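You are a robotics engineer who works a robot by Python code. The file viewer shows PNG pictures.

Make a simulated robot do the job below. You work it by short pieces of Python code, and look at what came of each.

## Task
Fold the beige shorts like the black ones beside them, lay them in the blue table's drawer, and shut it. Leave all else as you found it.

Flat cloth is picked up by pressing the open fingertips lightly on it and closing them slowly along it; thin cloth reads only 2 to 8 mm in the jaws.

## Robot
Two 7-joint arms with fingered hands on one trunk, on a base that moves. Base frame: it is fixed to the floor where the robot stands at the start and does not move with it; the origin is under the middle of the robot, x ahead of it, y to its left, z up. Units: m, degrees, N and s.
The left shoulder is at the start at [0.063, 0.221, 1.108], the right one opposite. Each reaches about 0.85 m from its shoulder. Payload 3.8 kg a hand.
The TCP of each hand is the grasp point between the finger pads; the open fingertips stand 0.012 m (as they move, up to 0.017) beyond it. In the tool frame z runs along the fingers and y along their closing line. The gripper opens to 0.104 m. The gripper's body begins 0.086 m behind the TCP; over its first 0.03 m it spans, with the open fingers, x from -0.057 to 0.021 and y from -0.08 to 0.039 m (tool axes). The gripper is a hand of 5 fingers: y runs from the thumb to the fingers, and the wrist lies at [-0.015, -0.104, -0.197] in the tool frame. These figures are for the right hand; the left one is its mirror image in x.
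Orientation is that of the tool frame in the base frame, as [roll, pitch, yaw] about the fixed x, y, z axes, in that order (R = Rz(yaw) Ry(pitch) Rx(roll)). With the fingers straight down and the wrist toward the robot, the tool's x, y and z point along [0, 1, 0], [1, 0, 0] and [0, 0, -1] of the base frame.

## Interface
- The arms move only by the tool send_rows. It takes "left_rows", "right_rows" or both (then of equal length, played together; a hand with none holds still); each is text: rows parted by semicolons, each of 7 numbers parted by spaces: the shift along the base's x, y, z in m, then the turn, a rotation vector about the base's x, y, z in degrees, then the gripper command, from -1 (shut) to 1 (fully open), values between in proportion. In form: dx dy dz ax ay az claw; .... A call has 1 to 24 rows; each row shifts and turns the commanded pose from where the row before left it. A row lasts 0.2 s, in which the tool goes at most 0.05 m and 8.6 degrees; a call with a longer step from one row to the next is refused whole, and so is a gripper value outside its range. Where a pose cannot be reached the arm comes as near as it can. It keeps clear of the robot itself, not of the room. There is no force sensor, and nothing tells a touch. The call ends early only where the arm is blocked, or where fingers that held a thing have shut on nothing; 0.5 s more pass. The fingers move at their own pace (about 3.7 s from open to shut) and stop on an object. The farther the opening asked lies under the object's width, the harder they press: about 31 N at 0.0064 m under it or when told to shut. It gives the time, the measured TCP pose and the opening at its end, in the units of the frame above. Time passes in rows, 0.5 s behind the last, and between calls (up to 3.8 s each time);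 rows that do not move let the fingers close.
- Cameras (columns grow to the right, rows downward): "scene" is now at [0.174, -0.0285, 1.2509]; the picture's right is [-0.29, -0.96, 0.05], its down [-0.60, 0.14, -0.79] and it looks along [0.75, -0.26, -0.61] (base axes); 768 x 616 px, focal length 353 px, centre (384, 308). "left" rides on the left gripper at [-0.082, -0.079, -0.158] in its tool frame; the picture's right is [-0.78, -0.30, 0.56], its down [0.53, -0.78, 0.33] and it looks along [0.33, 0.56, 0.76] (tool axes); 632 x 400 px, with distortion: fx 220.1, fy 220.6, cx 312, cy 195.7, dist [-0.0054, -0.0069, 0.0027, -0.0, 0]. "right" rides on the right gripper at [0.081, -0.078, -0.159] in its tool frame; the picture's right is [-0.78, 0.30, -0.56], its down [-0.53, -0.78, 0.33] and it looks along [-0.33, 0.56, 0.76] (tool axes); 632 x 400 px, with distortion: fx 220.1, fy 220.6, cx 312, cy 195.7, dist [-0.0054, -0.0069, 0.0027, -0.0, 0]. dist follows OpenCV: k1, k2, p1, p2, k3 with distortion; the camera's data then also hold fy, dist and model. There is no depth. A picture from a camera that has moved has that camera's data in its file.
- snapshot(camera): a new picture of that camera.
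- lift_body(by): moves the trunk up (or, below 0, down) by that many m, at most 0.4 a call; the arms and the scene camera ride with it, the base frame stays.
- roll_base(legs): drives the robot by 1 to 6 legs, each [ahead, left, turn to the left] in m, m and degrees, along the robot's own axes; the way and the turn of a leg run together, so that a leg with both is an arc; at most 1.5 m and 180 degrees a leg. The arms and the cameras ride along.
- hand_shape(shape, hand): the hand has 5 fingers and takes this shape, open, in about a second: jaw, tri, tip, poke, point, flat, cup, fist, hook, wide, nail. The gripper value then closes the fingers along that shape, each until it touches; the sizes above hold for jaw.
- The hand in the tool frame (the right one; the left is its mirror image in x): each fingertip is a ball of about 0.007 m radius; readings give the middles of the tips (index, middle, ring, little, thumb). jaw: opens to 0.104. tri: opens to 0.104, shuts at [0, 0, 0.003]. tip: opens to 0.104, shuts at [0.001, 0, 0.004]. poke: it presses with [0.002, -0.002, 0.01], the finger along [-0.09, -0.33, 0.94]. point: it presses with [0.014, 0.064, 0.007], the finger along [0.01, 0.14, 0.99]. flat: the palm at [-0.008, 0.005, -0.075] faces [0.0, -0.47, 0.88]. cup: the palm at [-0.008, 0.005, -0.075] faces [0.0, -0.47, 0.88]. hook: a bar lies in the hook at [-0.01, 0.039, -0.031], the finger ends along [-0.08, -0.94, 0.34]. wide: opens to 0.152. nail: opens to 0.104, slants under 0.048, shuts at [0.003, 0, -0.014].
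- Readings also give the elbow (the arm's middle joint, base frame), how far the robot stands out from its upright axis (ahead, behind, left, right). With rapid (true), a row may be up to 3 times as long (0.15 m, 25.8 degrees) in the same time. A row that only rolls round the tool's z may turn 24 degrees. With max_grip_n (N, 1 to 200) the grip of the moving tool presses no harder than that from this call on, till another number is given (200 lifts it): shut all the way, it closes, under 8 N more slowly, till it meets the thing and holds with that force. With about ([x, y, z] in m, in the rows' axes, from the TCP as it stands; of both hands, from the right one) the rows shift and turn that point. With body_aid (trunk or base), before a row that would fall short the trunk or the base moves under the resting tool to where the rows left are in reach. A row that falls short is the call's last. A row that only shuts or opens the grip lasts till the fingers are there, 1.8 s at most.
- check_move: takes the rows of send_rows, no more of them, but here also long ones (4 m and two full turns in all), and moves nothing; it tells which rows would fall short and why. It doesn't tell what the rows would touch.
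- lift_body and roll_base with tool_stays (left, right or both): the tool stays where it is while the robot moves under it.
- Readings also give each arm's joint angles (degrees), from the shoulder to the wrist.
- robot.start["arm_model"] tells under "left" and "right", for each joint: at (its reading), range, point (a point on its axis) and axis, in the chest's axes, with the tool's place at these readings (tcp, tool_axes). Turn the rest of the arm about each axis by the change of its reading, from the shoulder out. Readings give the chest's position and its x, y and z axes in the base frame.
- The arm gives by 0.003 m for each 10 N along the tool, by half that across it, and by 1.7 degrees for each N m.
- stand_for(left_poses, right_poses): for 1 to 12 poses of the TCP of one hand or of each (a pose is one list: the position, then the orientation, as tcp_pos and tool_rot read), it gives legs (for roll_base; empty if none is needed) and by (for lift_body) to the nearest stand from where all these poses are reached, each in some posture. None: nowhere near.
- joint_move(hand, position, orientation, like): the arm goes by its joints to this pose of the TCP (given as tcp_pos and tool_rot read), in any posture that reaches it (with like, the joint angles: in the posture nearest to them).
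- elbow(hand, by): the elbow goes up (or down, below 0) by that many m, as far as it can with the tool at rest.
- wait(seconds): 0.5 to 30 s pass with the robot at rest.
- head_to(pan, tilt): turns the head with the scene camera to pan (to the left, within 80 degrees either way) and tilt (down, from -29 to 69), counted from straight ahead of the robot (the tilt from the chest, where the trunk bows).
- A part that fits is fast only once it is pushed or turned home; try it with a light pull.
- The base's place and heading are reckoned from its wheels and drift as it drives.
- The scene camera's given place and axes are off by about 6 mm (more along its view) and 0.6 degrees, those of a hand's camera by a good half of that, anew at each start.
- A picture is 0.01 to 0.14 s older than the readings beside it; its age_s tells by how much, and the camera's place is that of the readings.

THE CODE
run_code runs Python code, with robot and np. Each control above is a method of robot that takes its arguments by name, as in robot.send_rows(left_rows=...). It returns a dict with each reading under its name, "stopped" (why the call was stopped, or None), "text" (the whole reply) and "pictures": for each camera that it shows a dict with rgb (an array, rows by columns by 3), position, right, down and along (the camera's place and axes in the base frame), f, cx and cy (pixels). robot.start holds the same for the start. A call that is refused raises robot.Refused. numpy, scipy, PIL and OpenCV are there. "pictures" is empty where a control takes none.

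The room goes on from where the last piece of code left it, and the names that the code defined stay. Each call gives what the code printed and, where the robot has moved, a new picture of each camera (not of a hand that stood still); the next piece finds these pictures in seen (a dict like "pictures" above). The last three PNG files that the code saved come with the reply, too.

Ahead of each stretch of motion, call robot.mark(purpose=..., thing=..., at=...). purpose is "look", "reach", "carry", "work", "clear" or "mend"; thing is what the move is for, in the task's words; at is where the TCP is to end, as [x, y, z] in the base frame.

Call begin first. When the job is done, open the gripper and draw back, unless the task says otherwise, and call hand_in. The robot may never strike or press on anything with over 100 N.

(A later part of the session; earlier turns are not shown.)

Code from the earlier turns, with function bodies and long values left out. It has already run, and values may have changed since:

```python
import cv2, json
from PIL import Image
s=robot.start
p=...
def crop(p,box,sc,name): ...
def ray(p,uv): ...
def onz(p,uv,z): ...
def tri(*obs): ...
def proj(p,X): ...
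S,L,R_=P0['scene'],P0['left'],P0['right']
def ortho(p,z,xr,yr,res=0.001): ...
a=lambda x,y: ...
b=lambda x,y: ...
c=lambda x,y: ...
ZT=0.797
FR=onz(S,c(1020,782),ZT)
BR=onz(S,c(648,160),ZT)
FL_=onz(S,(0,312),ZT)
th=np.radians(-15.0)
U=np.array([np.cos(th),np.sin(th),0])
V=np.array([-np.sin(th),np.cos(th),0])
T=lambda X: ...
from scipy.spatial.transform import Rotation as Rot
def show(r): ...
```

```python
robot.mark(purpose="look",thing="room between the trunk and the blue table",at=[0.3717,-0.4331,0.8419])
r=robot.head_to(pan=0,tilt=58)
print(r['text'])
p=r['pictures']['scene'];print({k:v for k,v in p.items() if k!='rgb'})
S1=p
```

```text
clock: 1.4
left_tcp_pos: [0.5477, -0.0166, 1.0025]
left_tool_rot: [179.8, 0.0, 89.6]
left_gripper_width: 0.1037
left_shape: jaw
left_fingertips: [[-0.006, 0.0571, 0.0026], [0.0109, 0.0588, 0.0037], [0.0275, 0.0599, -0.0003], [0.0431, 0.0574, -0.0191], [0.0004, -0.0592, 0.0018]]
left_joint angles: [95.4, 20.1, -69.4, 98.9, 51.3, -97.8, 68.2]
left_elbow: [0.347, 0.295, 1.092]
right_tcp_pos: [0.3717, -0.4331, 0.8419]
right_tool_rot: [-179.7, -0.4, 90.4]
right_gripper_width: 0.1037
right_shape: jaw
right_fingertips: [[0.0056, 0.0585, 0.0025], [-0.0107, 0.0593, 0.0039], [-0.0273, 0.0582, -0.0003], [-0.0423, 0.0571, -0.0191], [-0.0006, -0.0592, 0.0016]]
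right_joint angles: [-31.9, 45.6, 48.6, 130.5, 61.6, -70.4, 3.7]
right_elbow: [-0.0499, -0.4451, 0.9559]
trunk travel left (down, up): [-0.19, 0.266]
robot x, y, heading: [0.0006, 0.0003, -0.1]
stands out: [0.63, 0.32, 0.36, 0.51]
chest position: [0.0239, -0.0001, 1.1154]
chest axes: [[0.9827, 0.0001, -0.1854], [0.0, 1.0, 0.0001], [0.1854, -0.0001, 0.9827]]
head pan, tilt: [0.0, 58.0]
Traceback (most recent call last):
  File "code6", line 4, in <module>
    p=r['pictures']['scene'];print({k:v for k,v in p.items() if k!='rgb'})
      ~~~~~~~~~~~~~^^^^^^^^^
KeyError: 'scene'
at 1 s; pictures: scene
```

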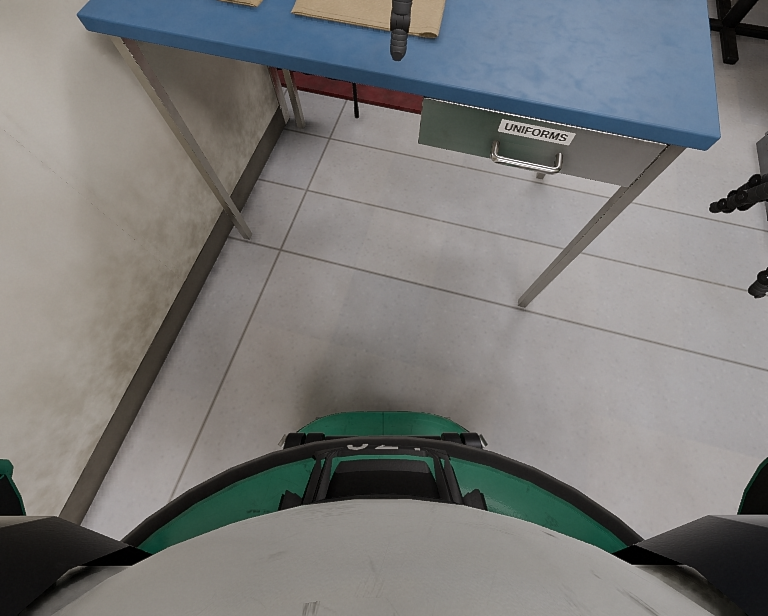

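```python
S1=seen['scene'];print({k:v for k,v in S1.items() if k!='rgb'})
for uv in [(384,411),(384,437),(384,499),(310,420),(485,440)]:
    print(uv,[onz(S1,uv,z)[:2] for z in (0.1,0.25,0.5,0.8,1.0)])
print(T(onz(S1,(719,137),ZT)),T(onz(S1,(79,14),ZT)),T(onz(S1,(437,36),ZT+.008)),T(onz(S1,(292,12),ZT+.008)))
print(T(onz(S1,(82,522),0)),T(onz(S1,(288,122),0)),T(onz(S1,(246,237),0)),T(onz(S1,(522,305),0)))
crop(S1,(240,380,530,520),4.5,'a.png')
```

```text
{'position': array([ 0.1455, -0.0001,  1.2094]), 'right': array([ 0.0007, -1.    , -0.0002]), 'down': array([-0.9315, -0.0006, -0.3636]), 'along': array([ 0.3636,  0.0005, -0.9315]), 'f': 353.3, 'cx': 384.0, 'cy': 308.0, 'age_s': 0.054}
(384, 411) [array([0.2439, 0.0002]), array([0.2306, 0.0002]), array([0.2084, 0.0001]), array([0.1818, 0.    ]), array([ 0.1641, -0.    ])]
(384, 437) [array([0.17  , 0.0002]), array([0.1667, 0.0002]), array([0.1612, 0.0001]), array([0.1545, 0.    ]), array([ 0.1501, -0.    ])]
(384, 499) [array([0.0078, 0.0001]), array([0.0264, 0.    ]), array([0.0575, 0.    ]), array([ 0.0947, -0.    ]), array([ 0.1195, -0.0001])]
(310, 420) [array([0.2177, 0.2222]), array([0.208 , 0.1922]), array([0.1917, 0.1421]), array([0.1722, 0.0819]), array([0.1591, 0.0419])]
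(485, 440) [array([ 0.1619, -0.2969]), array([ 0.1597, -0.2568]), array([ 0.156 , -0.1899]), array([ 0.1515, -0.1096]), array([ 0.1486, -0.0561])]
[-0.0109  0.0061  0.797 ] [-0.      1.1311  0.797 ] [0.0975 0.4746 0.805 ] [0.0948 0.7442 0.805 ]
[-1.0109  1.2029  0.    ] [0.6582 1.1817 0.    ] [0.0322 1.1235 0.    ] [0.0249 0.0249 0.    ]
at 1 s; pictures: a.png
```

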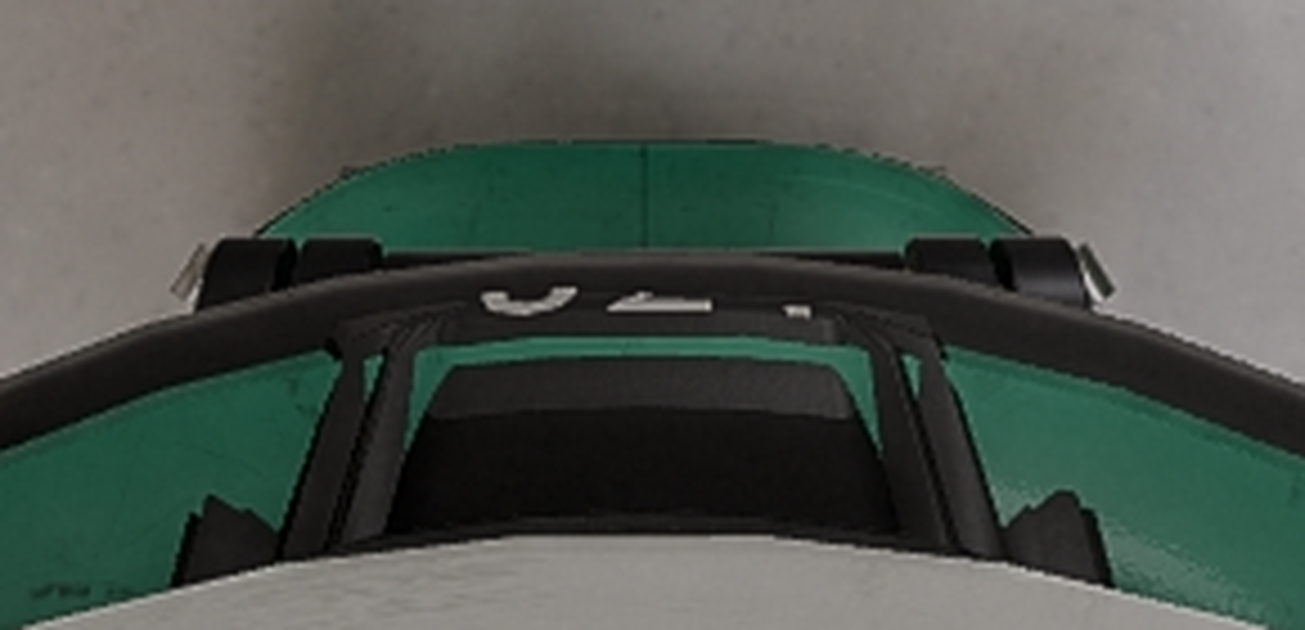

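```python
from scipy.optimize import least_squares
AM=robot.start['arm_model']
def fk(h,q):
    m=AM[h];R=np.eye(3);t=np.zeros(3);pts=[]
    for i in range(7):
        p=np.array(m['point'][i]);ax=np.array(m['axis'][i]);ax=ax/np.linalg.norm(ax)
        pts.append(R@p+t)
        Ri=Rot.from_rotvec(ax*np.radians(q[i]-m['at'][i])).as_matrix()
        t=t+R@(p-Ri@p);R=R@Ri
    return R@np.array(m['tcp'])+t,R@np.array(m['tool_axes']).T,np.array(pts)
CH=np.array(s['chest position']);CA=np.array(s['chest axes']).T
for h in('left','right'):
    p,R,pts=fk(h,s[h+'_joint angles']);print(CA@p+CH,Rot.from_matrix(CA@R).as_euler('xyz',degrees=True));print(pts@CA.T+CH)
def Rz(d): return Rot.from_euler('z',d,degrees=True).as_matrix()
R0=np.array([[0,1,0],[1,0,0],[0,0,-1.]]).T
def tool(yaw=0,ty=0,tx=0):
    # yaw about vertical from default; ty: tilt about tool y; tx: tilt about tool x
    return Rz(yaw)@R0@Rot.from_euler('y',ty,degrees=True).as_matrix()@Rot.from_euler('x',tx,degrees=True).as_matrix()
def ik(h,pos,R,q0,stand):
    # pos,R in table frame; stand=(u,v,heading)
    B=Rz(stand[2]);p=CA.T@(B.T@(np.array(pos)-[stand[0],stand[1],0])-CH);Rt=CA.T@B.T@R
    rg=np.array(AM[h]['range']);q0=np.clip(q0,rg[:,0]+1.1,rg[:,1]-1.1)
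    def f(q):
        a,b,_=fk(h,q)
        return np.r_[(a-p)*100,Rot.from_matrix(b@Rt.T).as_rotvec()*30,(q-q0)*0.002]
    o=least_squares(f,q0,bounds=(rg[:,0]+1,rg[:,1]-1))
    a,b,pts=fk(h,o.x)
    W=lambda X:(X@CA.T+CH)@B.T+[stand[0],stand[1],0]
    return o.x,np.linalg.norm(a-p),np.degrees(np.linalg.norm(Rot.from_matrix(b@Rt.T).as_rotvec())),W(pts)
qL=np.array(s['left_joint angles']);qR=np.array(s['right_joint angles'])
def test(h,poses,stand,q=None):
    q=(qL if h=='left' else qR).copy() if q is None else q
    for pos,R in poses:
        q,e,ea,pts=ik(h,pos,R,q,stand)
        print(h,np.round(pos,3),'err %.3f %.1f'%(e,ea),q.round(0),'elb',pts[3].round(2),'wr',pts[5].round(2))
    return q
for st in [(-0.22,0.55,20),(-0.2,0.6,10)]:
    print(st)
    test('right',[([0.56,0.62,0.81],tool(y)) for y in (0,20,45,70)],st)
    test('left',[([0.15,0.50,0.81],tool(y)) for y in (0,-20,-45,-70,-90)],st)
```

```text
[ 0.5475 -0.0166  1.0031] [179.7602  -0.0207  89.5487]
[[ 0.0631  0.1521  1.1083]
 [ 0.0631  0.2211  1.1083]
 [ 0.145   0.2512  1.1007]
 [ 0.3465  0.2954  1.0925]
 [ 0.3969  0.2048  1.1262]
 [ 0.4423 -0.0009  1.1998]
 [ 0.4756 -0.0011  1.1561]]
[ 0.372  -0.4331  0.8427] [-179.7782   -0.3761   90.3717]
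[[ 0.0631 -0.1521  1.1082]
 [ 0.0631 -0.2211  1.1082]
 [ 0.0216 -0.2837  1.0631]
 [-0.05   -0.4453  0.9562]
 [ 0.0557 -0.4646  0.9746]
 [ 0.2684 -0.4501  1.0403]
 [ 0.3013 -0.4496  0.9962]]
(-0.22, 0.55, 20)
right [0.56 0.62 0.81] err 0.000 0.0 [ 69.   0. -11.  42.  -8. -67.  30.] elb [0.16 0.46 0.98] wr [0.46 0.6  1.01]
right [0.56 0.62 0.81] err 0.000 0.0 [ 68.   3.  -9.  43.   7. -64.   4.] elb [0.17 0.44 0.98] wr [0.47 0.57 1.01]
right [0.56 0.62 0.81] err 0.000 0.0 [ 76.   4.  -3.  29.  23. -62. -31.] elb [0.18 0.44 1.01] wr [0.5  0.54 1.01]
right [0.56 0.62 0.81] err 0.018 2.4 [ 86.   6.   4.  11.  31. -65. -65.] elb [0.2  0.43 1.06] wr [0.51 0.51 1.01]
left [0.15 0.5  0.81] err 0.000 0.0 [ 78.  -0. -94. 111.  30. -94.  89.] elb [0.03 0.84 0.99] wr [0.05 0.51 1.01]
left [0.15 0.5  0.81] err 0.000 0.0 [ 81.   7. -95. 115.  35. -79.  72.] elb [0.02 0.88 1.01] wr [0.06 0.55 1.01]
left [0.15 0.5  0.81] err 0.000 0.0 [ 84.  12. -95. 113.  47. -60.  44.] elb [0.01 0.91 1.02] wr [0.09 0.58 1.01]
left [0.15 0.5  0.81] err 0.000 0.0 [ 84.  13. -92. 107.  69. -52.   5.] elb [0.01 0.91 1.02] wr [0.13 0.6  1.01]
left [0.15 0.5  0.81] err 0.000 0.0 [ 81.  11. -88.  99.  86. -57. -27.] elb [0.01 0.9  1.01] wr [0.16 0.6  1.01]
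(-0.2, 0.6, 10)
right [0.56 0.62 0.81] err 0.000 0.0 [ 70.  -6. -13.  40.  -7. -65.  26.] elb [0.15 0.48 0.98] wr [0.46 0.6  1.01]
right [0.56 0.62 0.81] err 0.000 0.0 [ 70.  -4. -10.  41.   7. -62.  -0.] elb [0.16 0.46 0.98] wr [0.47 0.57 1.01]
right [0.56 0.62 0.81] err 0.000 0.0 [ 81.  -3.  -2.  19.  23. -59. -37.] elb [0.18 0.46 1.04] wr [0.5  0.54 1.01]
right [0.56 0.62 0.81] err 0.023 3.1 [ 86.  -2.   4.  11.  29. -66. -67.] elb [0.18 0.45 1.06] wr [0.5  0.51 1.01]
left [0.15 0.5  0.81] err 0.000 0.0 [  77.   -1.  -95.  112.   30. -102.   97.] elb [0.09 0.84 0.99] wr [0.05 0.51 1.01]
left [0.15 0.5  0.81] err 0.000 0.0 [ 81.   6. -96. 117.  32. -87.  82.] elb [0.09 0.88 1.  ] wr [0.06 0.55 1.01]
left [0.15 0.5  0.81] err 0.000 0.0 [ 84.  13. -96. 118.  41. -67.  57.] elb [0.09 0.91 1.02] wr [0.09 0.58 1.01]
left [0.15 0.5  0.81] err 0.000 0.0 [ 86.  16. -96. 113.  60. -52.  23.] elb [0.09 0.93 1.03] wr [0.13 0.6  1.01]
left [0.15 0.5  0.81] err 0.000 0.0 [ 84.  15. -92. 106.  79. -52. -11.] elb [0.09 0.92 1.02] wr [0.16 0.6  1.01]
at 1 s; pictures: none, as the robot has not moved
```

```python
def segd(a,b,c,d):
    t=np.linspace(0,1,15)[:,None];P=a+(b-a)*t;Q=c+(d-c)*t
    return np.linalg.norm(P[:,None]-Q[None],axis=2).min()
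def caps(h,pos,R,pts):
    sx=-1 if h=='left' else 1;pos=np.array(pos)
    cam=pos+R@[sx*0.085,-0.082,-0.165];palm=pos+R@[-sx*0.015,-0.01,-0.09]
    return [(pts[1],pts[3],.055),(pts[3],pts[5],.05),(pts[5],palm,.05),(palm,pos,.04),(cam,pts[6],.03)]
def clear(A,B): return min(segd(a,b,c,d)-r-r2 for a,b,r in A for c,d,r2 in B)
qRf=np.array([75,15,-20,35,20,-60,0.])
for st in [(-0.22,0.40,45),(-0.22,0.35,45),(-0.22,0.42,35),(-0.2,0.35,55),(-0.2,0.3,55)]:
  print(st)
  for yr,ty in [(70,0),(85,0),(85,-20),(85,20)]:
    pr=[0.555,0.61,0.812];Rr=tool(yr,ty)
    q,e,ea,pts=ik('right',pr,Rr,qRf,st);A=caps('right',pr,Rr,pts)
    out=[]
    for yl in (0,-45,-80):
        pl=[0.14,0.50,0.812];Rl=tool(yl)
        q2,e2,ea2,pts2=ik('left',pl,Rl,qL,st);out.append((yl,round(e2,3),round(clear(A,caps('left',pl,Rl,pts2)),3)))
    print('  ',yr,ty,'e %.3f'%e,q.round(0),pts[3].round(2),pts[5].round(2),[(a_,float(b_),float(c_)) for a_,b_,c_ in out])
  print('   L',q2.round(0),pts2[3].round(2))
```

```text
(-0.22, 0.4, 45)
   70 0 e 0.000 [ 67.  27.  -6.  41.  46. -71. -44.] [0.24 0.36 0.99] [0.53 0.51 1.01] [(0, 0.0, 0.042), (-45, 0.0, 0.098), (-80, 0.0, 0.09)]
   85 0 e 0.003 [ 84.  24.  -2.  11.  43. -71. -71.] [0.25 0.39 1.06] [0.56 0.5  1.01] [(0, 0.0, 0.059), (-45, 0.0, 0.123), (-80, 0.0, 0.116)]
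   85 -20 e 0.000 [ 56.  32. -13.  59.  49. -65. -55.] [0.23 0.32 0.95] [0.49 0.51 1.  ] [(0, 0.0, 0.046), (-45, 0.0, 0.114), (-80, 0.0, 0.106)]
   85 20 e 0.043 [ 83.  26.   4.  11.  45. -81. -63.] [0.26 0.38 1.06] [0.56 0.48 1.  ] [(0, 0.0, 0.062), (-45, 0.0, 0.13), (-80, 0.0, 0.123)]
   L [ 66.   2. -72.  91.  81. -77. -46.] [-0.15  0.76  0.95]
(-0.22, 0.35, 45)
   70 0 e 0.000 [ 82.  20.  -7.  17.  40. -62. -50.] [0.24 0.36 1.05] [0.53 0.51 1.01] [(0, 0.0, 0.075), (-45, 0.0, 0.13), (-80, 0.0, 0.122)]
   85 0 e 0.015 [ 85.  20.  -2.  11.  41. -67. -67.] [0.24 0.36 1.06] [0.54 0.5  1.01] [(0, 0.0, 0.082), (-45, 0.0, 0.141), (-80, 0.0, 0.134)]
   85 -20 e 0.000 [ 64.  26. -16.  49.  45. -62. -56.] [0.23 0.32 0.97] [0.49 0.51 1.  ] [(0, 0.0, 0.072), (-45, 0.0, 0.125), (-80, 0.0, 0.117)]
   85 20 e 0.054 [ 84.  22.   6.  11.  41. -77. -61.] [0.25 0.35 1.06] [0.55 0.47 1.  ] [(0, 0.0, 0.087), (-45, 0.0, 0.15), (-80, 0.0, 0.142)]
   L [ 66.   7. -68.  90.  83. -81. -52.] [-0.16  0.73  0.95]
(-0.22, 0.42, 35)
   70 0 e 0.003 [ 85.  14.  -6.  11.  39. -62. -56.] [0.23 0.38 1.06] [0.53 0.51 1.01] [(0, 0.0, 0.056), (-45, 0.0, 0.119), (-80, 0.0, 0.111)]
   85 0 e 0.020 [ 85.  14.  -3.  11.  41. -69. -71.] [0.23 0.38 1.06] [0.53 0.5  1.01] [(0, 0.0, 0.058), (-45, 0.0, 0.123), (-80, 0.0, 0.116)]
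   85 -20 e 0.000 [ 66.  20. -17.  46.  46. -63. -62.] [0.21 0.34 0.98] [0.49 0.51 1.  ] [(0, 0.0, 0.039), (-45, 0.0, 0.097), (-80, 0.0, 0.09)]
   85 20 e 0.059 [ 85.  16.   1.  11.  44. -79. -63.] [0.23 0.37 1.06] [0.54 0.47 1.01] [(0, 0.0, 0.062), (-45, 0.0, 0.13), (-80, 0.0, 0.123)]
   L [ 66.  13. -73. 100.  80. -73. -38.] [-0.12  0.81  0.95]
(-0.2, 0.35, 55)
   70 0 e 0.000 [ 54.  36.  -1.  57.  47. -73. -35.] [0.26 0.33 0.96] [0.53 0.51 1.01] [(0, 0.0, 0.065), (-45, 0.0, 0.123), (-80, 0.0, 0.115)]
   85 0 e 0.000 [ 62.  35.  -0.  43.  51. -78. -56.] [0.27 0.35 0.98] [0.56 0.5  1.01] [(0, 0.0, 0.065), (-45, 0.0, 0.119), (-80, 0.0, 0.111)]
   85 -20 e 0.000 [ 45.  41.  -6.  70.  49. -65. -46.] [0.26 0.29 0.94] [0.49 0.51 1.  ] [(0, 0.0, 0.074), (-45, 0.0, 0.146), (-80, 0.0, 0.139)]
   85 20 e 0.024 [ 81.  34.   6.  11.  47. -82. -62.] [0.29 0.37 1.06] [0.59 0.49 1.  ] [(0, 0.0, 0.079), (-45, 0.0, 0.144), (-80, 0.0, 0.137)]
   L [ 66.  -3. -71.  85.  83. -83. -56.] [-0.17  0.7   0.95]
(-0.2, 0.3, 55)
   70 0 e 0.000 [ 64.  31.  -6.  45.  44. -69. -35.] [0.26 0.32 0.98] [0.53 0.51 1.01] [(0, 0.0, 0.093), (-45, 0.0, 0.14), (-80, 0.0, 0.131)]
   85 0 e 0.000 [ 76.  29.  -3.  23.  45. -71. -60.] [0.27 0.35 1.03] [0.56 0.5  1.01] [(0, 0.0, 0.096), (-45, 0.0, 0.144), (-80, 0.0, 0.136)]
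   85 -20 e 0.000 [ 54.  36. -12.  61.  45. -63. -46.] [0.26 0.28 0.95] [0.49 0.51 1.  ] [(0, 0.0, 0.103), (-45, 0.0, 0.157), (-80, 0.0, 0.147)]
   85 20 e 0.036 [ 82.  30.   5.  11.  45. -78. -59.] [0.28 0.34 1.06] [0.58 0.48 1.  ] [(0, 0.0, 0.106), (-45, 0.0, 0.164), (-80, 0.0, 0.157)]
   L [ 66.   0. -67.  82.  85. -86. -62.] [-0.18  0.67  0.95]
at 1 s; pictures: none, as the robot has not moved
```

```python
for z in (0.2,0.3,0.4,0.5,0.6,0.7,0.8,0.9,1.0):
    X=onz(S1,(478,434),z);print(z,X,proj(R_,X)[0].round(0),proj(L,X)[0].round(0))
im=R_['rgb'].copy();im=np.clip((im/255.)**0.6*255,0,255).astype(np.uint8)
crop(im,(0,100,300,400),4,'a.png')
im=L['rgb'].copy();im=np.clip((im/255.)**0.6*255,0,255).astype(np.uint8)
crop(im,(432,300,632,400),6,'b.png')
# emulate other stands for check_move
def to_robot(st,pos,R):
    B=Rz(st[2]);return B.T@(np.array(pos)-[st[0],st[1],0]),B.T@R
def rows_between(p0,R0_,poses,g=1):
    out=[]
    for p,R in poses:
        rv=Rot.from_matrix(R@R0_.T).as_rotvec(degrees=True)
        out.append(' '.join('%.4f'%x for x in [*(np.array(p)-p0),*rv,g]));p0,R0_=np.array(p),R
    return ';'.join(out)
E=lambda r:Rot.from_euler('xyz',r,degrees=True).as_matrix()
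st=(-0.23,0.40,45)
rp=[to_robot(st,*x) for x in [([0.35,0.35,0.95],tool(60)),([0.555,0.61,0.88],tool(75,-10)),([0.555,0.61,0.81],tool(75,-10))]]
lp=[to_robot(st,*x) for x in [([0.14,0.65,0.95],tool(-20)),([0.14,0.5,0.88],tool(-75)),([0.14,0.5,0.81],tool(-75))]]
print(robot.check_move(left_rows=rows_between(np.array(s['left_tcp_pos']),E(s['left_tool_rot']),lp),right_rows=rows_between(np.array(s['right_tcp_pos']),E(s['right_tool_rot']),rp))['text'])
```

```text
0.2 [ 0.1755 -0.2529  0.2   ] [ 80. 324.] [609. 383.]
0.3 [ 0.1726 -0.2279  0.3   ] [ 54. 326.] [615. 400.]
0.4 [ 0.1696 -0.2028  0.4   ] [ 16. 328.] [621. 421.]
0.5 [ 0.1666 -0.1778  0.5   ] [-35. 330.] [623. 444.]
0.6 [ 0.1636 -0.1527  0.6   ] [-52. 310.] [602. 455.]
0.7 [ 0.1607 -0.1277  0.7   ] [2594. -283.] [441. 332.]
0.8 [ 0.1577 -0.1026  0.8   ] [-1.5468e+11  1.6820e+10] [-1481. -1947.]
0.9 [ 0.1547 -0.0776  0.9   ] [211. 201.] [-502840. -765575.]
1.0 [ 0.1517 -0.0525  1.    ] [640. 258.] [31807. 68275.]
every row is in reach
left fingertips at the last pose, as now bent (base frame): [[0.298, -0.238, 0.807], [0.312, -0.247, 0.806], [0.326, -0.257, 0.81], [0.341, -0.262, 0.829], [0.362, -0.14, 0.808]]
right fingertips at the last pose, as now bent (base frame): [[0.751, -0.373, 0.806], [0.76, -0.387, 0.808], [0.768, -0.401, 0.815], [0.772, -0.412, 0.837], [0.653, -0.436, 0.809]]
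at 1 s; pictures: scene, a.png, b.png
```

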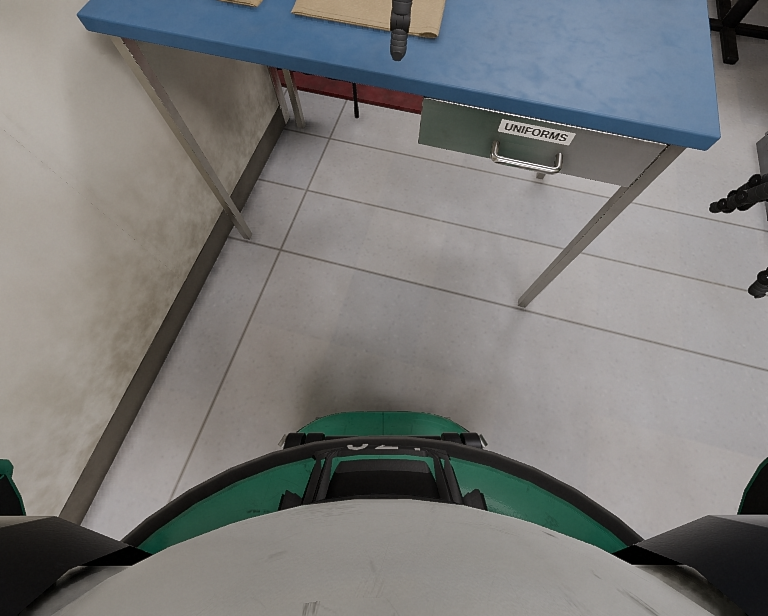

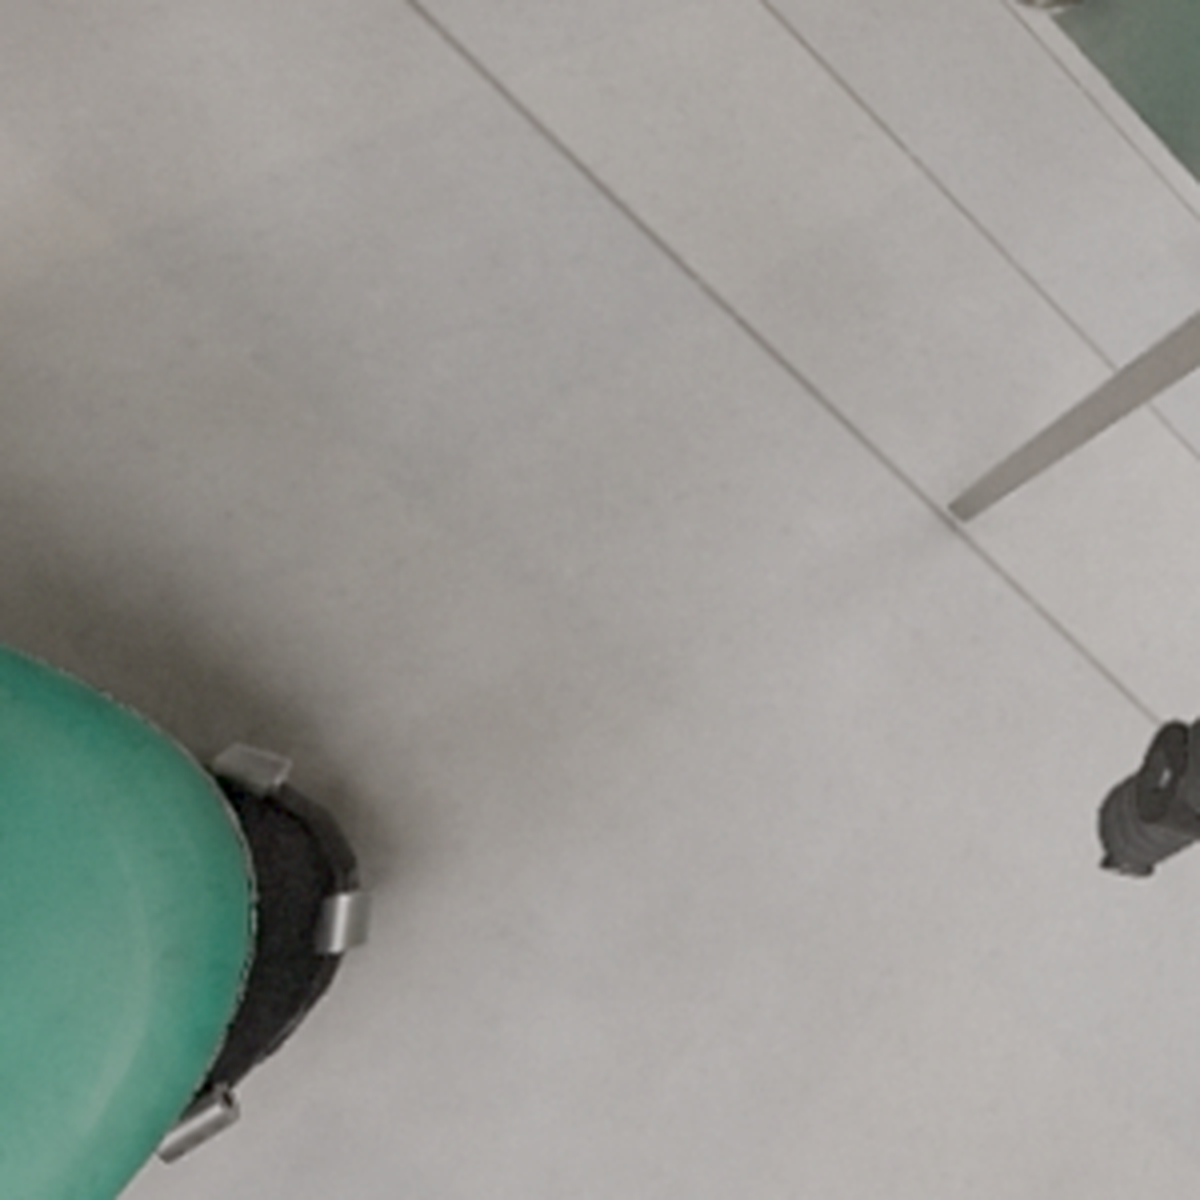

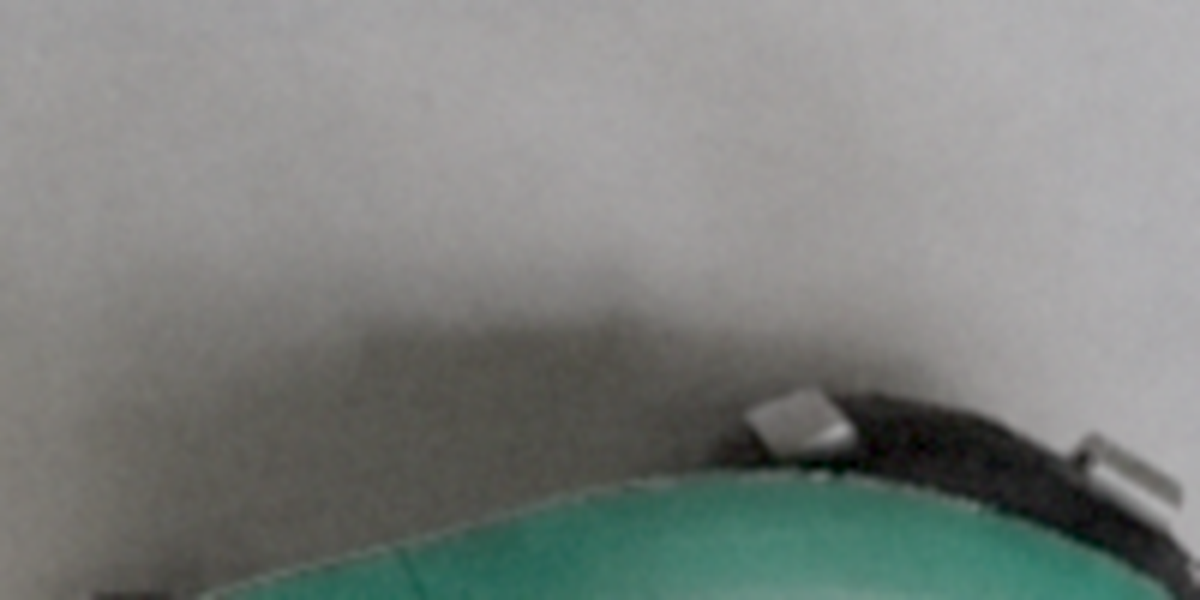

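```python
for uv in [(448,399),(460,399)]:
    o,d=ray(L,uv)
    for x in (0.2,0.17,0.16,0.15): print(uv,o+d*(x-o[0])/d[0])
for uv in [(290,434),(304,434),(308,434),(323,434),(444,434),(459,434),(478,434)]:
    print(uv,tri((S1,uv),(L,(454,399))))
Ls=[robot.snapshot(camera='left')['pictures']['left']['rgb'].astype(float) for i in range(4)]
im=np.clip((np.mean(Ls,0)/255.)**0.6*255,0,255).astype(np.uint8)
crop(im,(380,340,580,400),7,'b.png')
```

```text
(448, 399) [0.2    0.1746 0.0534]
(448, 399) [ 0.17    0.205  -0.0704]
(448, 399) [ 0.16    0.2152 -0.1117]
(448, 399) [ 0.15    0.2253 -0.153 ]
(460, 399) [0.2    0.1293 0.0847]
(460, 399) [ 0.17    0.1546 -0.0356]
(460, 399) [ 0.16    0.1631 -0.0757]
(460, 399) [ 0.15    0.1716 -0.1158]
(290, 434) (array([0.1846, 0.2245, 0.0444]), [0.066, 0.066])
(304, 434) (array([ 0.179 ,  0.2163, -0.0158]), [0.0444, 0.0444])
(308, 434) (array([ 0.1782,  0.2118, -0.0252]), [0.0381, 0.0381])
(323, 434) (array([ 0.1787,  0.1877, -0.028 ]), [0.0141, 0.0141])
(444, 434) (array([ 0.248 , -0.0328,  0.6188]), [0.1048, 0.1048])
(459, 434) (array([ 0.254 , -0.0448,  0.6766]), [0.111, 0.111])
(478, 434) (array([ 0.2604, -0.0568,  0.7386]), [0.1174, 0.1174])
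at 1 s; pictures: b.png
```

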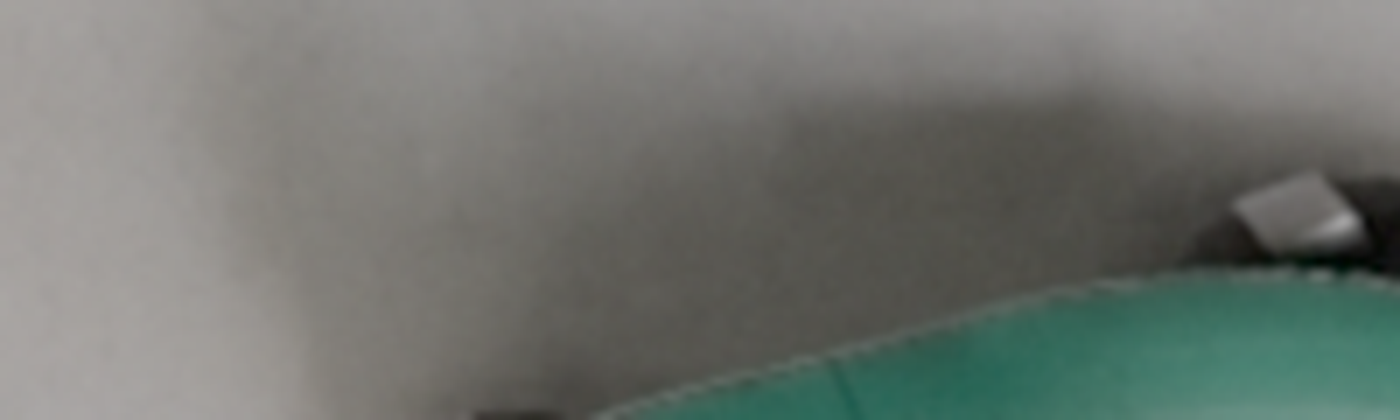

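```python
def brief(r,keys=('tcp_pos','tool_rot','gripper_width','joint angles','elbow')):
    print('clock',r['clock'],'stopped',r['stopped'],'base',r['robot x, y, heading'],'chest',r['chest position'])
    for h in('left','right'):
        print(h,*[r.get(h+'_'+k) for k in keys])
    ex=[l for l in r['text'].split('\n') if not any(l.startswith(k) for k in('clock','left_','right_','trunk travel','robot x','stands','chest','head pan'))]
    if ex: print(ex)
robot.mark(purpose="reach",thing="beige shorts",at=[0.78,-0.50,0.97])
r=robot.send_rows(right_rows="0.005 0 0.035 0 0 0 1;0.01 0 0.048 0 0 0 1;0.01 0 0.04 0 0 0 1");brief(r)
if r['right_elbow'][2]>0.9:
    r=robot.head_to(pan=-25,tilt=35)
    r=robot.roll_base(legs=[[0.38,-0.069,0]]);brief(r)
```

```text
clock 2.4 stopped None base [0.0006, 0.0003, -0.1] chest [0.024, -0.0, 1.1154]
left [0.5478, -0.0165, 1.0018] [179.8, 0.0, 89.6] 0.1037 [95.3, 20.1, -69.4, 98.8, 51.3, -97.8, 68.2] [0.347, 0.295, 1.092]
right [0.3964, -0.4324, 0.9659] [-179.5, -0.1, 90.3] 0.1037 [-21.6, 60.8, 57.6, 127.6, 73.8, -85.5, 11.7] [0.012, -0.4881, 0.9978]
["right joints allow a turn about the tool's z of: [150.0, -180.0]"]
clock 7.7 stopped None base [0.3881, -0.0715, 0.6] chest [0.4123, -0.0706, 1.1156]
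left [0.9363, -0.08, 1.0019] [179.9, 0.0, 90.4] 0.1037 [95.4, 20.1, -69.4, 98.8, 51.3, -97.8, 68.2] [0.731, 0.2291, 1.092]
right [0.7905, -0.4985, 0.9648] [-179.5, -0.1, 91.1] 0.1037 [-21.6, 60.8, 57.5, 127.5, 73.8, -85.4, 11.6] [0.4061, -0.5579, 0.998]
at 8 s; pictures: scene, right, left
```

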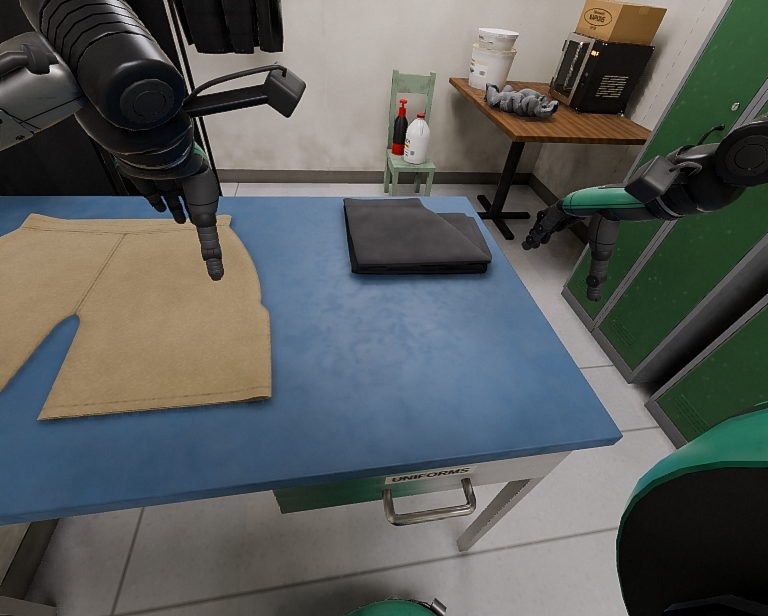

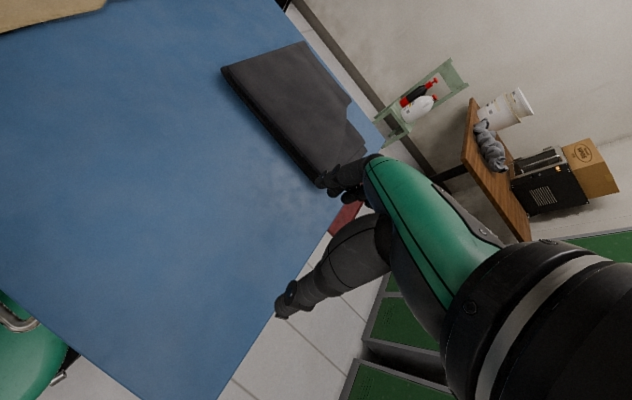

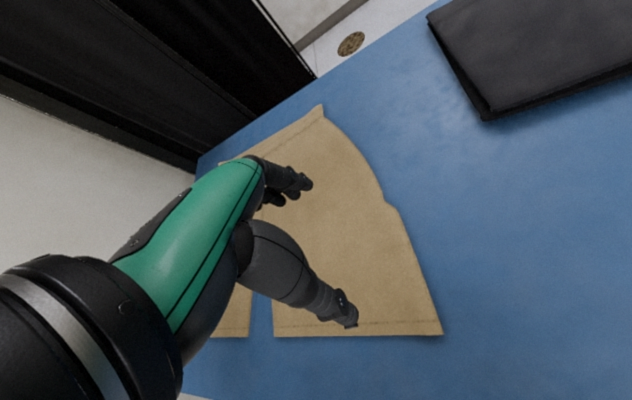

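```python
def snap(c,n=4):
    ps=[robot.snapshot(camera=c)['pictures'][c] for i in range(n)]
    p=dict(ps[-1]);p['rgb']=np.mean([q['rgb'].astype(float) for q in ps],0).round().astype(np.uint8);return p
gam=lambda im,g=0.55:np.clip((im/255.)**g*255,0,255).astype(np.uint8)
S2,L2,R2=snap('scene'),snap('left'),snap('right')
crop(gam(S2['rgb']),(330,185,505,290),8,'a.png')
crop(gam(L2['rgb']),(410,0,632,135),6,'b.png')
crop(gam(R2['rgb']),(205,25,395,200),7,'c.png')
```

```text
at 8 s; pictures: a.png, b.png, c.png
```

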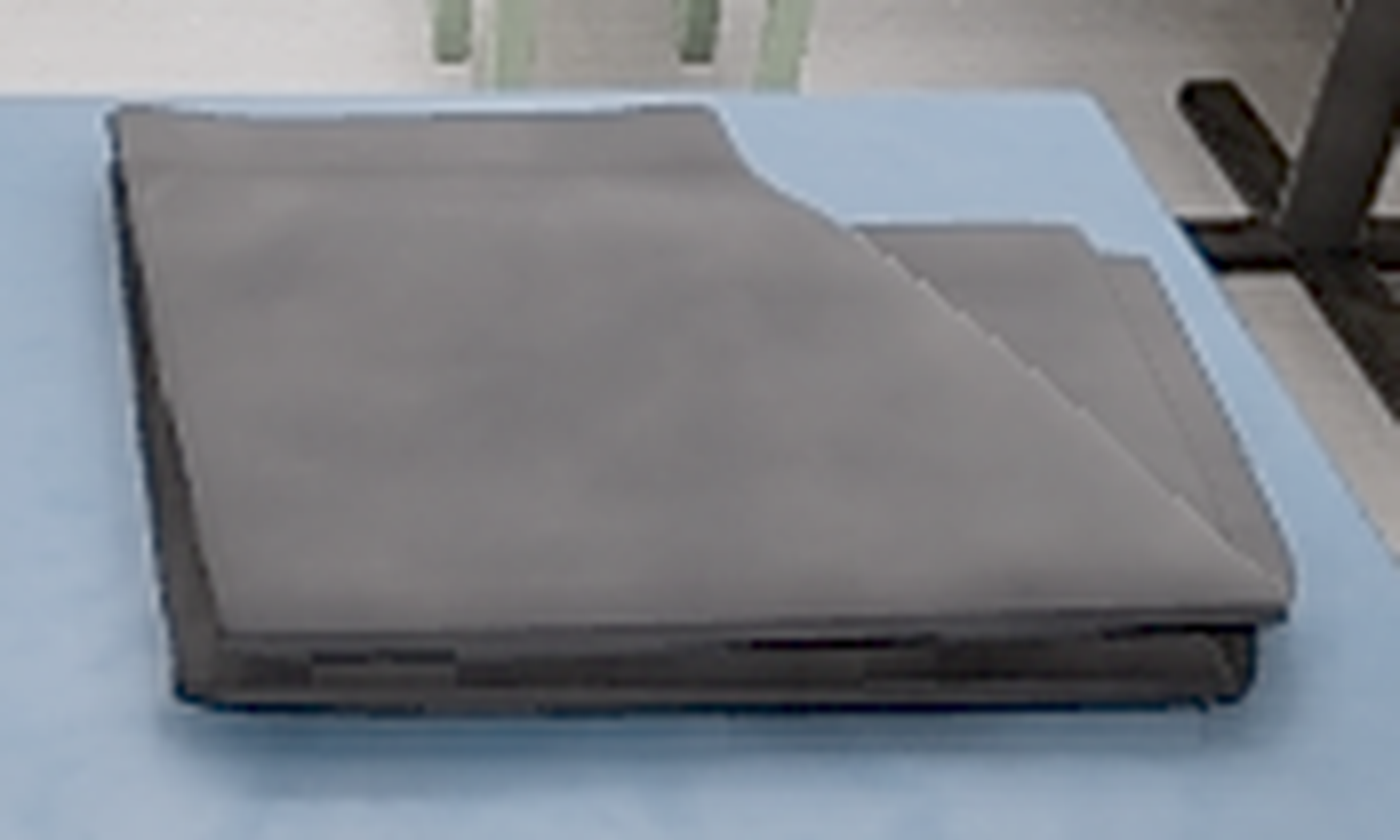

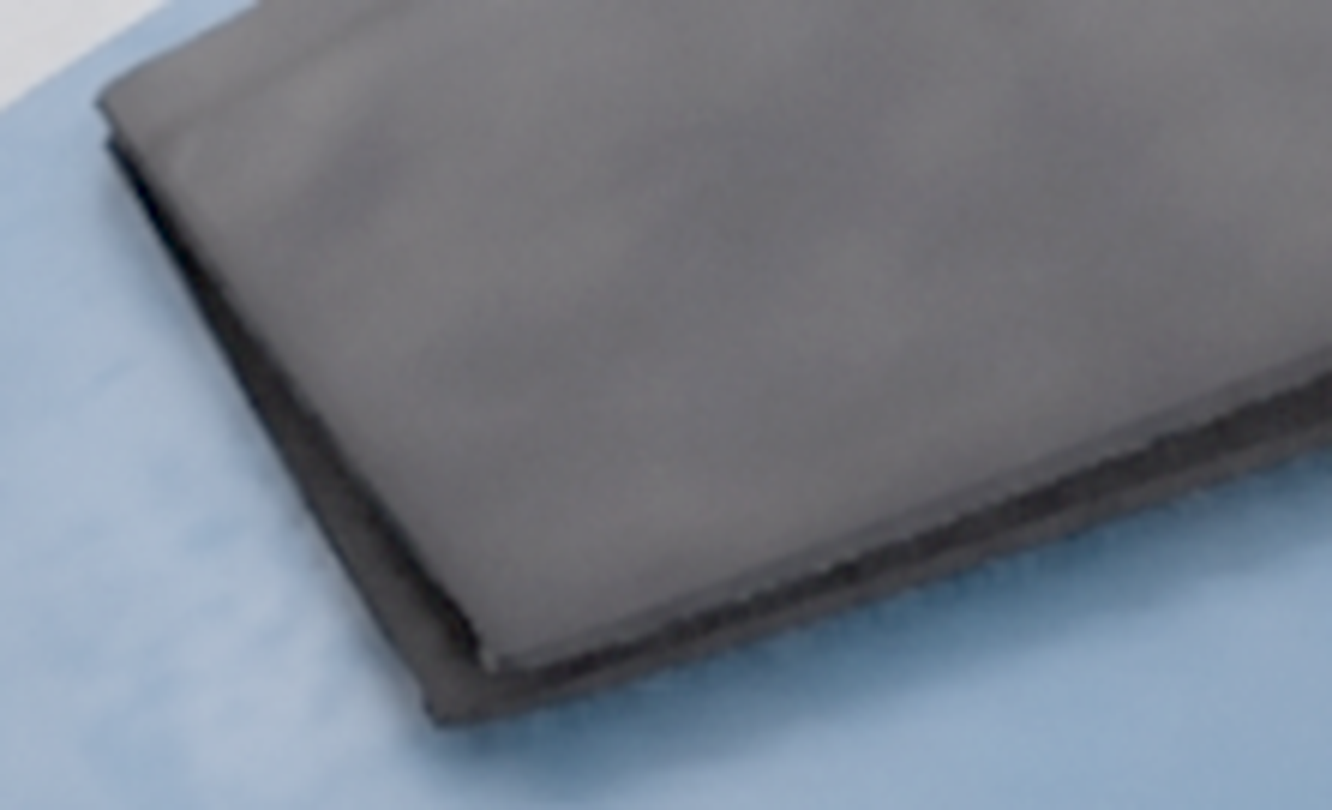

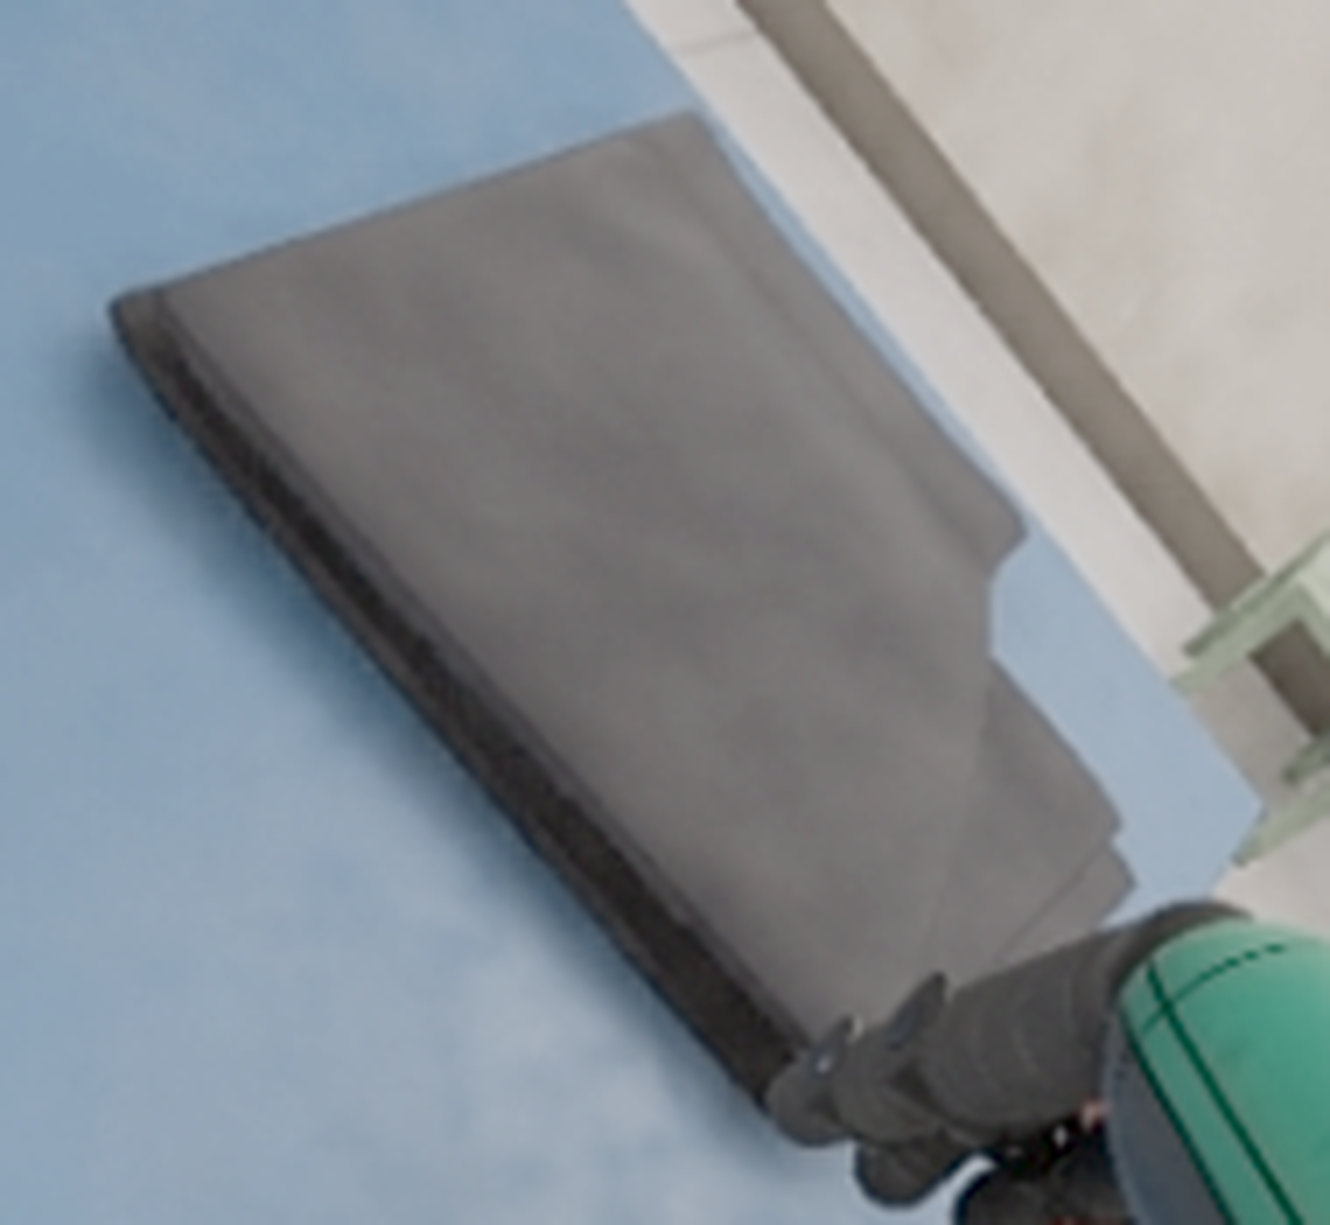

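```python
sa=lambda x,y:(330+x/8-.44,185+y/8-.44); lb=lambda x,y:(410+x/6-.42,y/6-.42); rc=lambda x,y:(205+x/7-.43,25+y/7-.43)
def tt(n,*o):
    X,e=tri(*o);print(n,T(X),e);return X
tt('tabBR',(S2,sa(1090,93)),(R2,rc(1265,803)))
tt('blk far L',(S2,sa(118,106)),(R2,rc(695,110)),(L2,lb(98,98)))
tt('blk waist R',(S2,sa(712,107)),(R2,rc(1027,522)))
tt('blk near L low',(S2,sa(178,693)),(R2,rc(110,305)),(L2,lb(435,720)))
tt('blk near L top',(S2,sa(222,635)),(R2,rc(160,292)),(L2,lb(490,660)))
tt('blk hem up',(S2,sa(1075,227)),(R2,rc(1120,828)))
tt('blk hem low',(S2,sa(1150,260)),(R2,rc(1135,885)))
tt('hemRo',(S2,(271,396.5)),(L2,(443.5,334.5)))
tt('hemRi',(S2,(38,419)),(L2,(274,336)))
tt('waistR',(S2,(231,215.5)),(L2,(321.5,103.5)))
tt('notch',(S2,(261,303)),(L2,(384,200)))
for n,p,uv in [('FR',S2,(622,435)),('F',S2,(0,516)),('BR',S2,sa(1090,93)),('Rr',R2,(218,399)),('Rf',R2,(142,399)),('Rf2',R2,(0,289)),('Lf',L2,(190,395))]:
    print(n,T(onz(p,uv,ZT)))
def orthoT(p,z,ur=(-0.05,0.72),vr=(-0.05,1.2),res=0.001,grid=True):
    us=np.arange(ur[1],ur[0],-res);vs=np.arange(vr[1],vr[0],-res)
    Vv,Uu=np.meshgrid(vs,us)
    X=FR+Uu.reshape(-1,1)*U+Vv.reshape(-1,1)*V;X[:,2]=z
    uv=proj(p,X).astype(np.float32)
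    c=(X-p['position']);cz=c@p['along'];bad=(cz<=0)|(np.linalg.norm(c,axis=1)>cz*2.6)
    uv[bad]=-10
    im=cv2.remap(p['rgb'],uv[:,0].reshape(Uu.shape),uv[:,1].reshape(Uu.shape),cv2.INTER_CUBIC)
    if grid:
        st_=0.1 if res>=0.0008 else 0.05
        for u in np.arange(-1,2,st_):
            y=int(round((ur[1]-u)/res))
            if 0<=y<im.shape[0]: im[y,::3]=(255,255,0);cv2.putText(im,'%.2f'%u,(2,y-2),0,0.45,(255,255,0),1)
        for v in np.arange(-1,2,st_):
            x=int(round((vr[1]-v)/res))
            if 0<=x<im.shape[1]: im[::3,x]=(255,255,0);cv2.putText(im,'%.2f'%v,(x+2,12),0,0.45,(255,255,0),1)
    return im
sv=lambda im,n:Image.fromarray(im).save(n)
sv(orthoT(S2,0.803),'a.png');sv(orthoT(L2,0.803),'b.png')
```

```text
tabBR [0.6854 0.0035 0.8035] [0.0011, 0.0011]
blk far L [0.6259 0.3309 0.8342] [0.0052, 0.0031, 0.0082]
blk waist R [0.6261 0.1523 0.8301] [0.0012, 0.0012]
blk near L low [0.3705 0.3352 0.8191] [0.0056, 0.0025, 0.0079]
blk near L top [0.3709 0.3248 0.8347] [0.0054, 0.0021, 0.0073]
blk hem up [0.5713 0.0495 0.8173] [0.0008, 0.0008]
blk hem low [0.5515 0.0328 0.8188] [0.0003, 0.0003]
hemRo [0.1135 0.4666 0.8134] [0.003, 0.003]
hemRi [0.1148 0.7445 0.8081] [0.0002, 0.0002]
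waistR [0.6589 0.6059 0.7659] [0.0008, 0.0008]
notch [0.3111 0.4994 0.7981] [0.0023, 0.0023]
FR [ 0.0121 -0.0043  0.797 ]
F [0.0103 0.7372 0.797 ]
BR [ 0.6953 -0.0014  0.797 ]
Rr [ 0.0421 -0.0064  0.797 ]
Rf [0.007 0.062 0.797]
Rf2 [0.0057 0.2282 0.797 ]
Lf [0.0029 1.0063 0.797 ]
at 8 s; pictures: a.png, b.png
```

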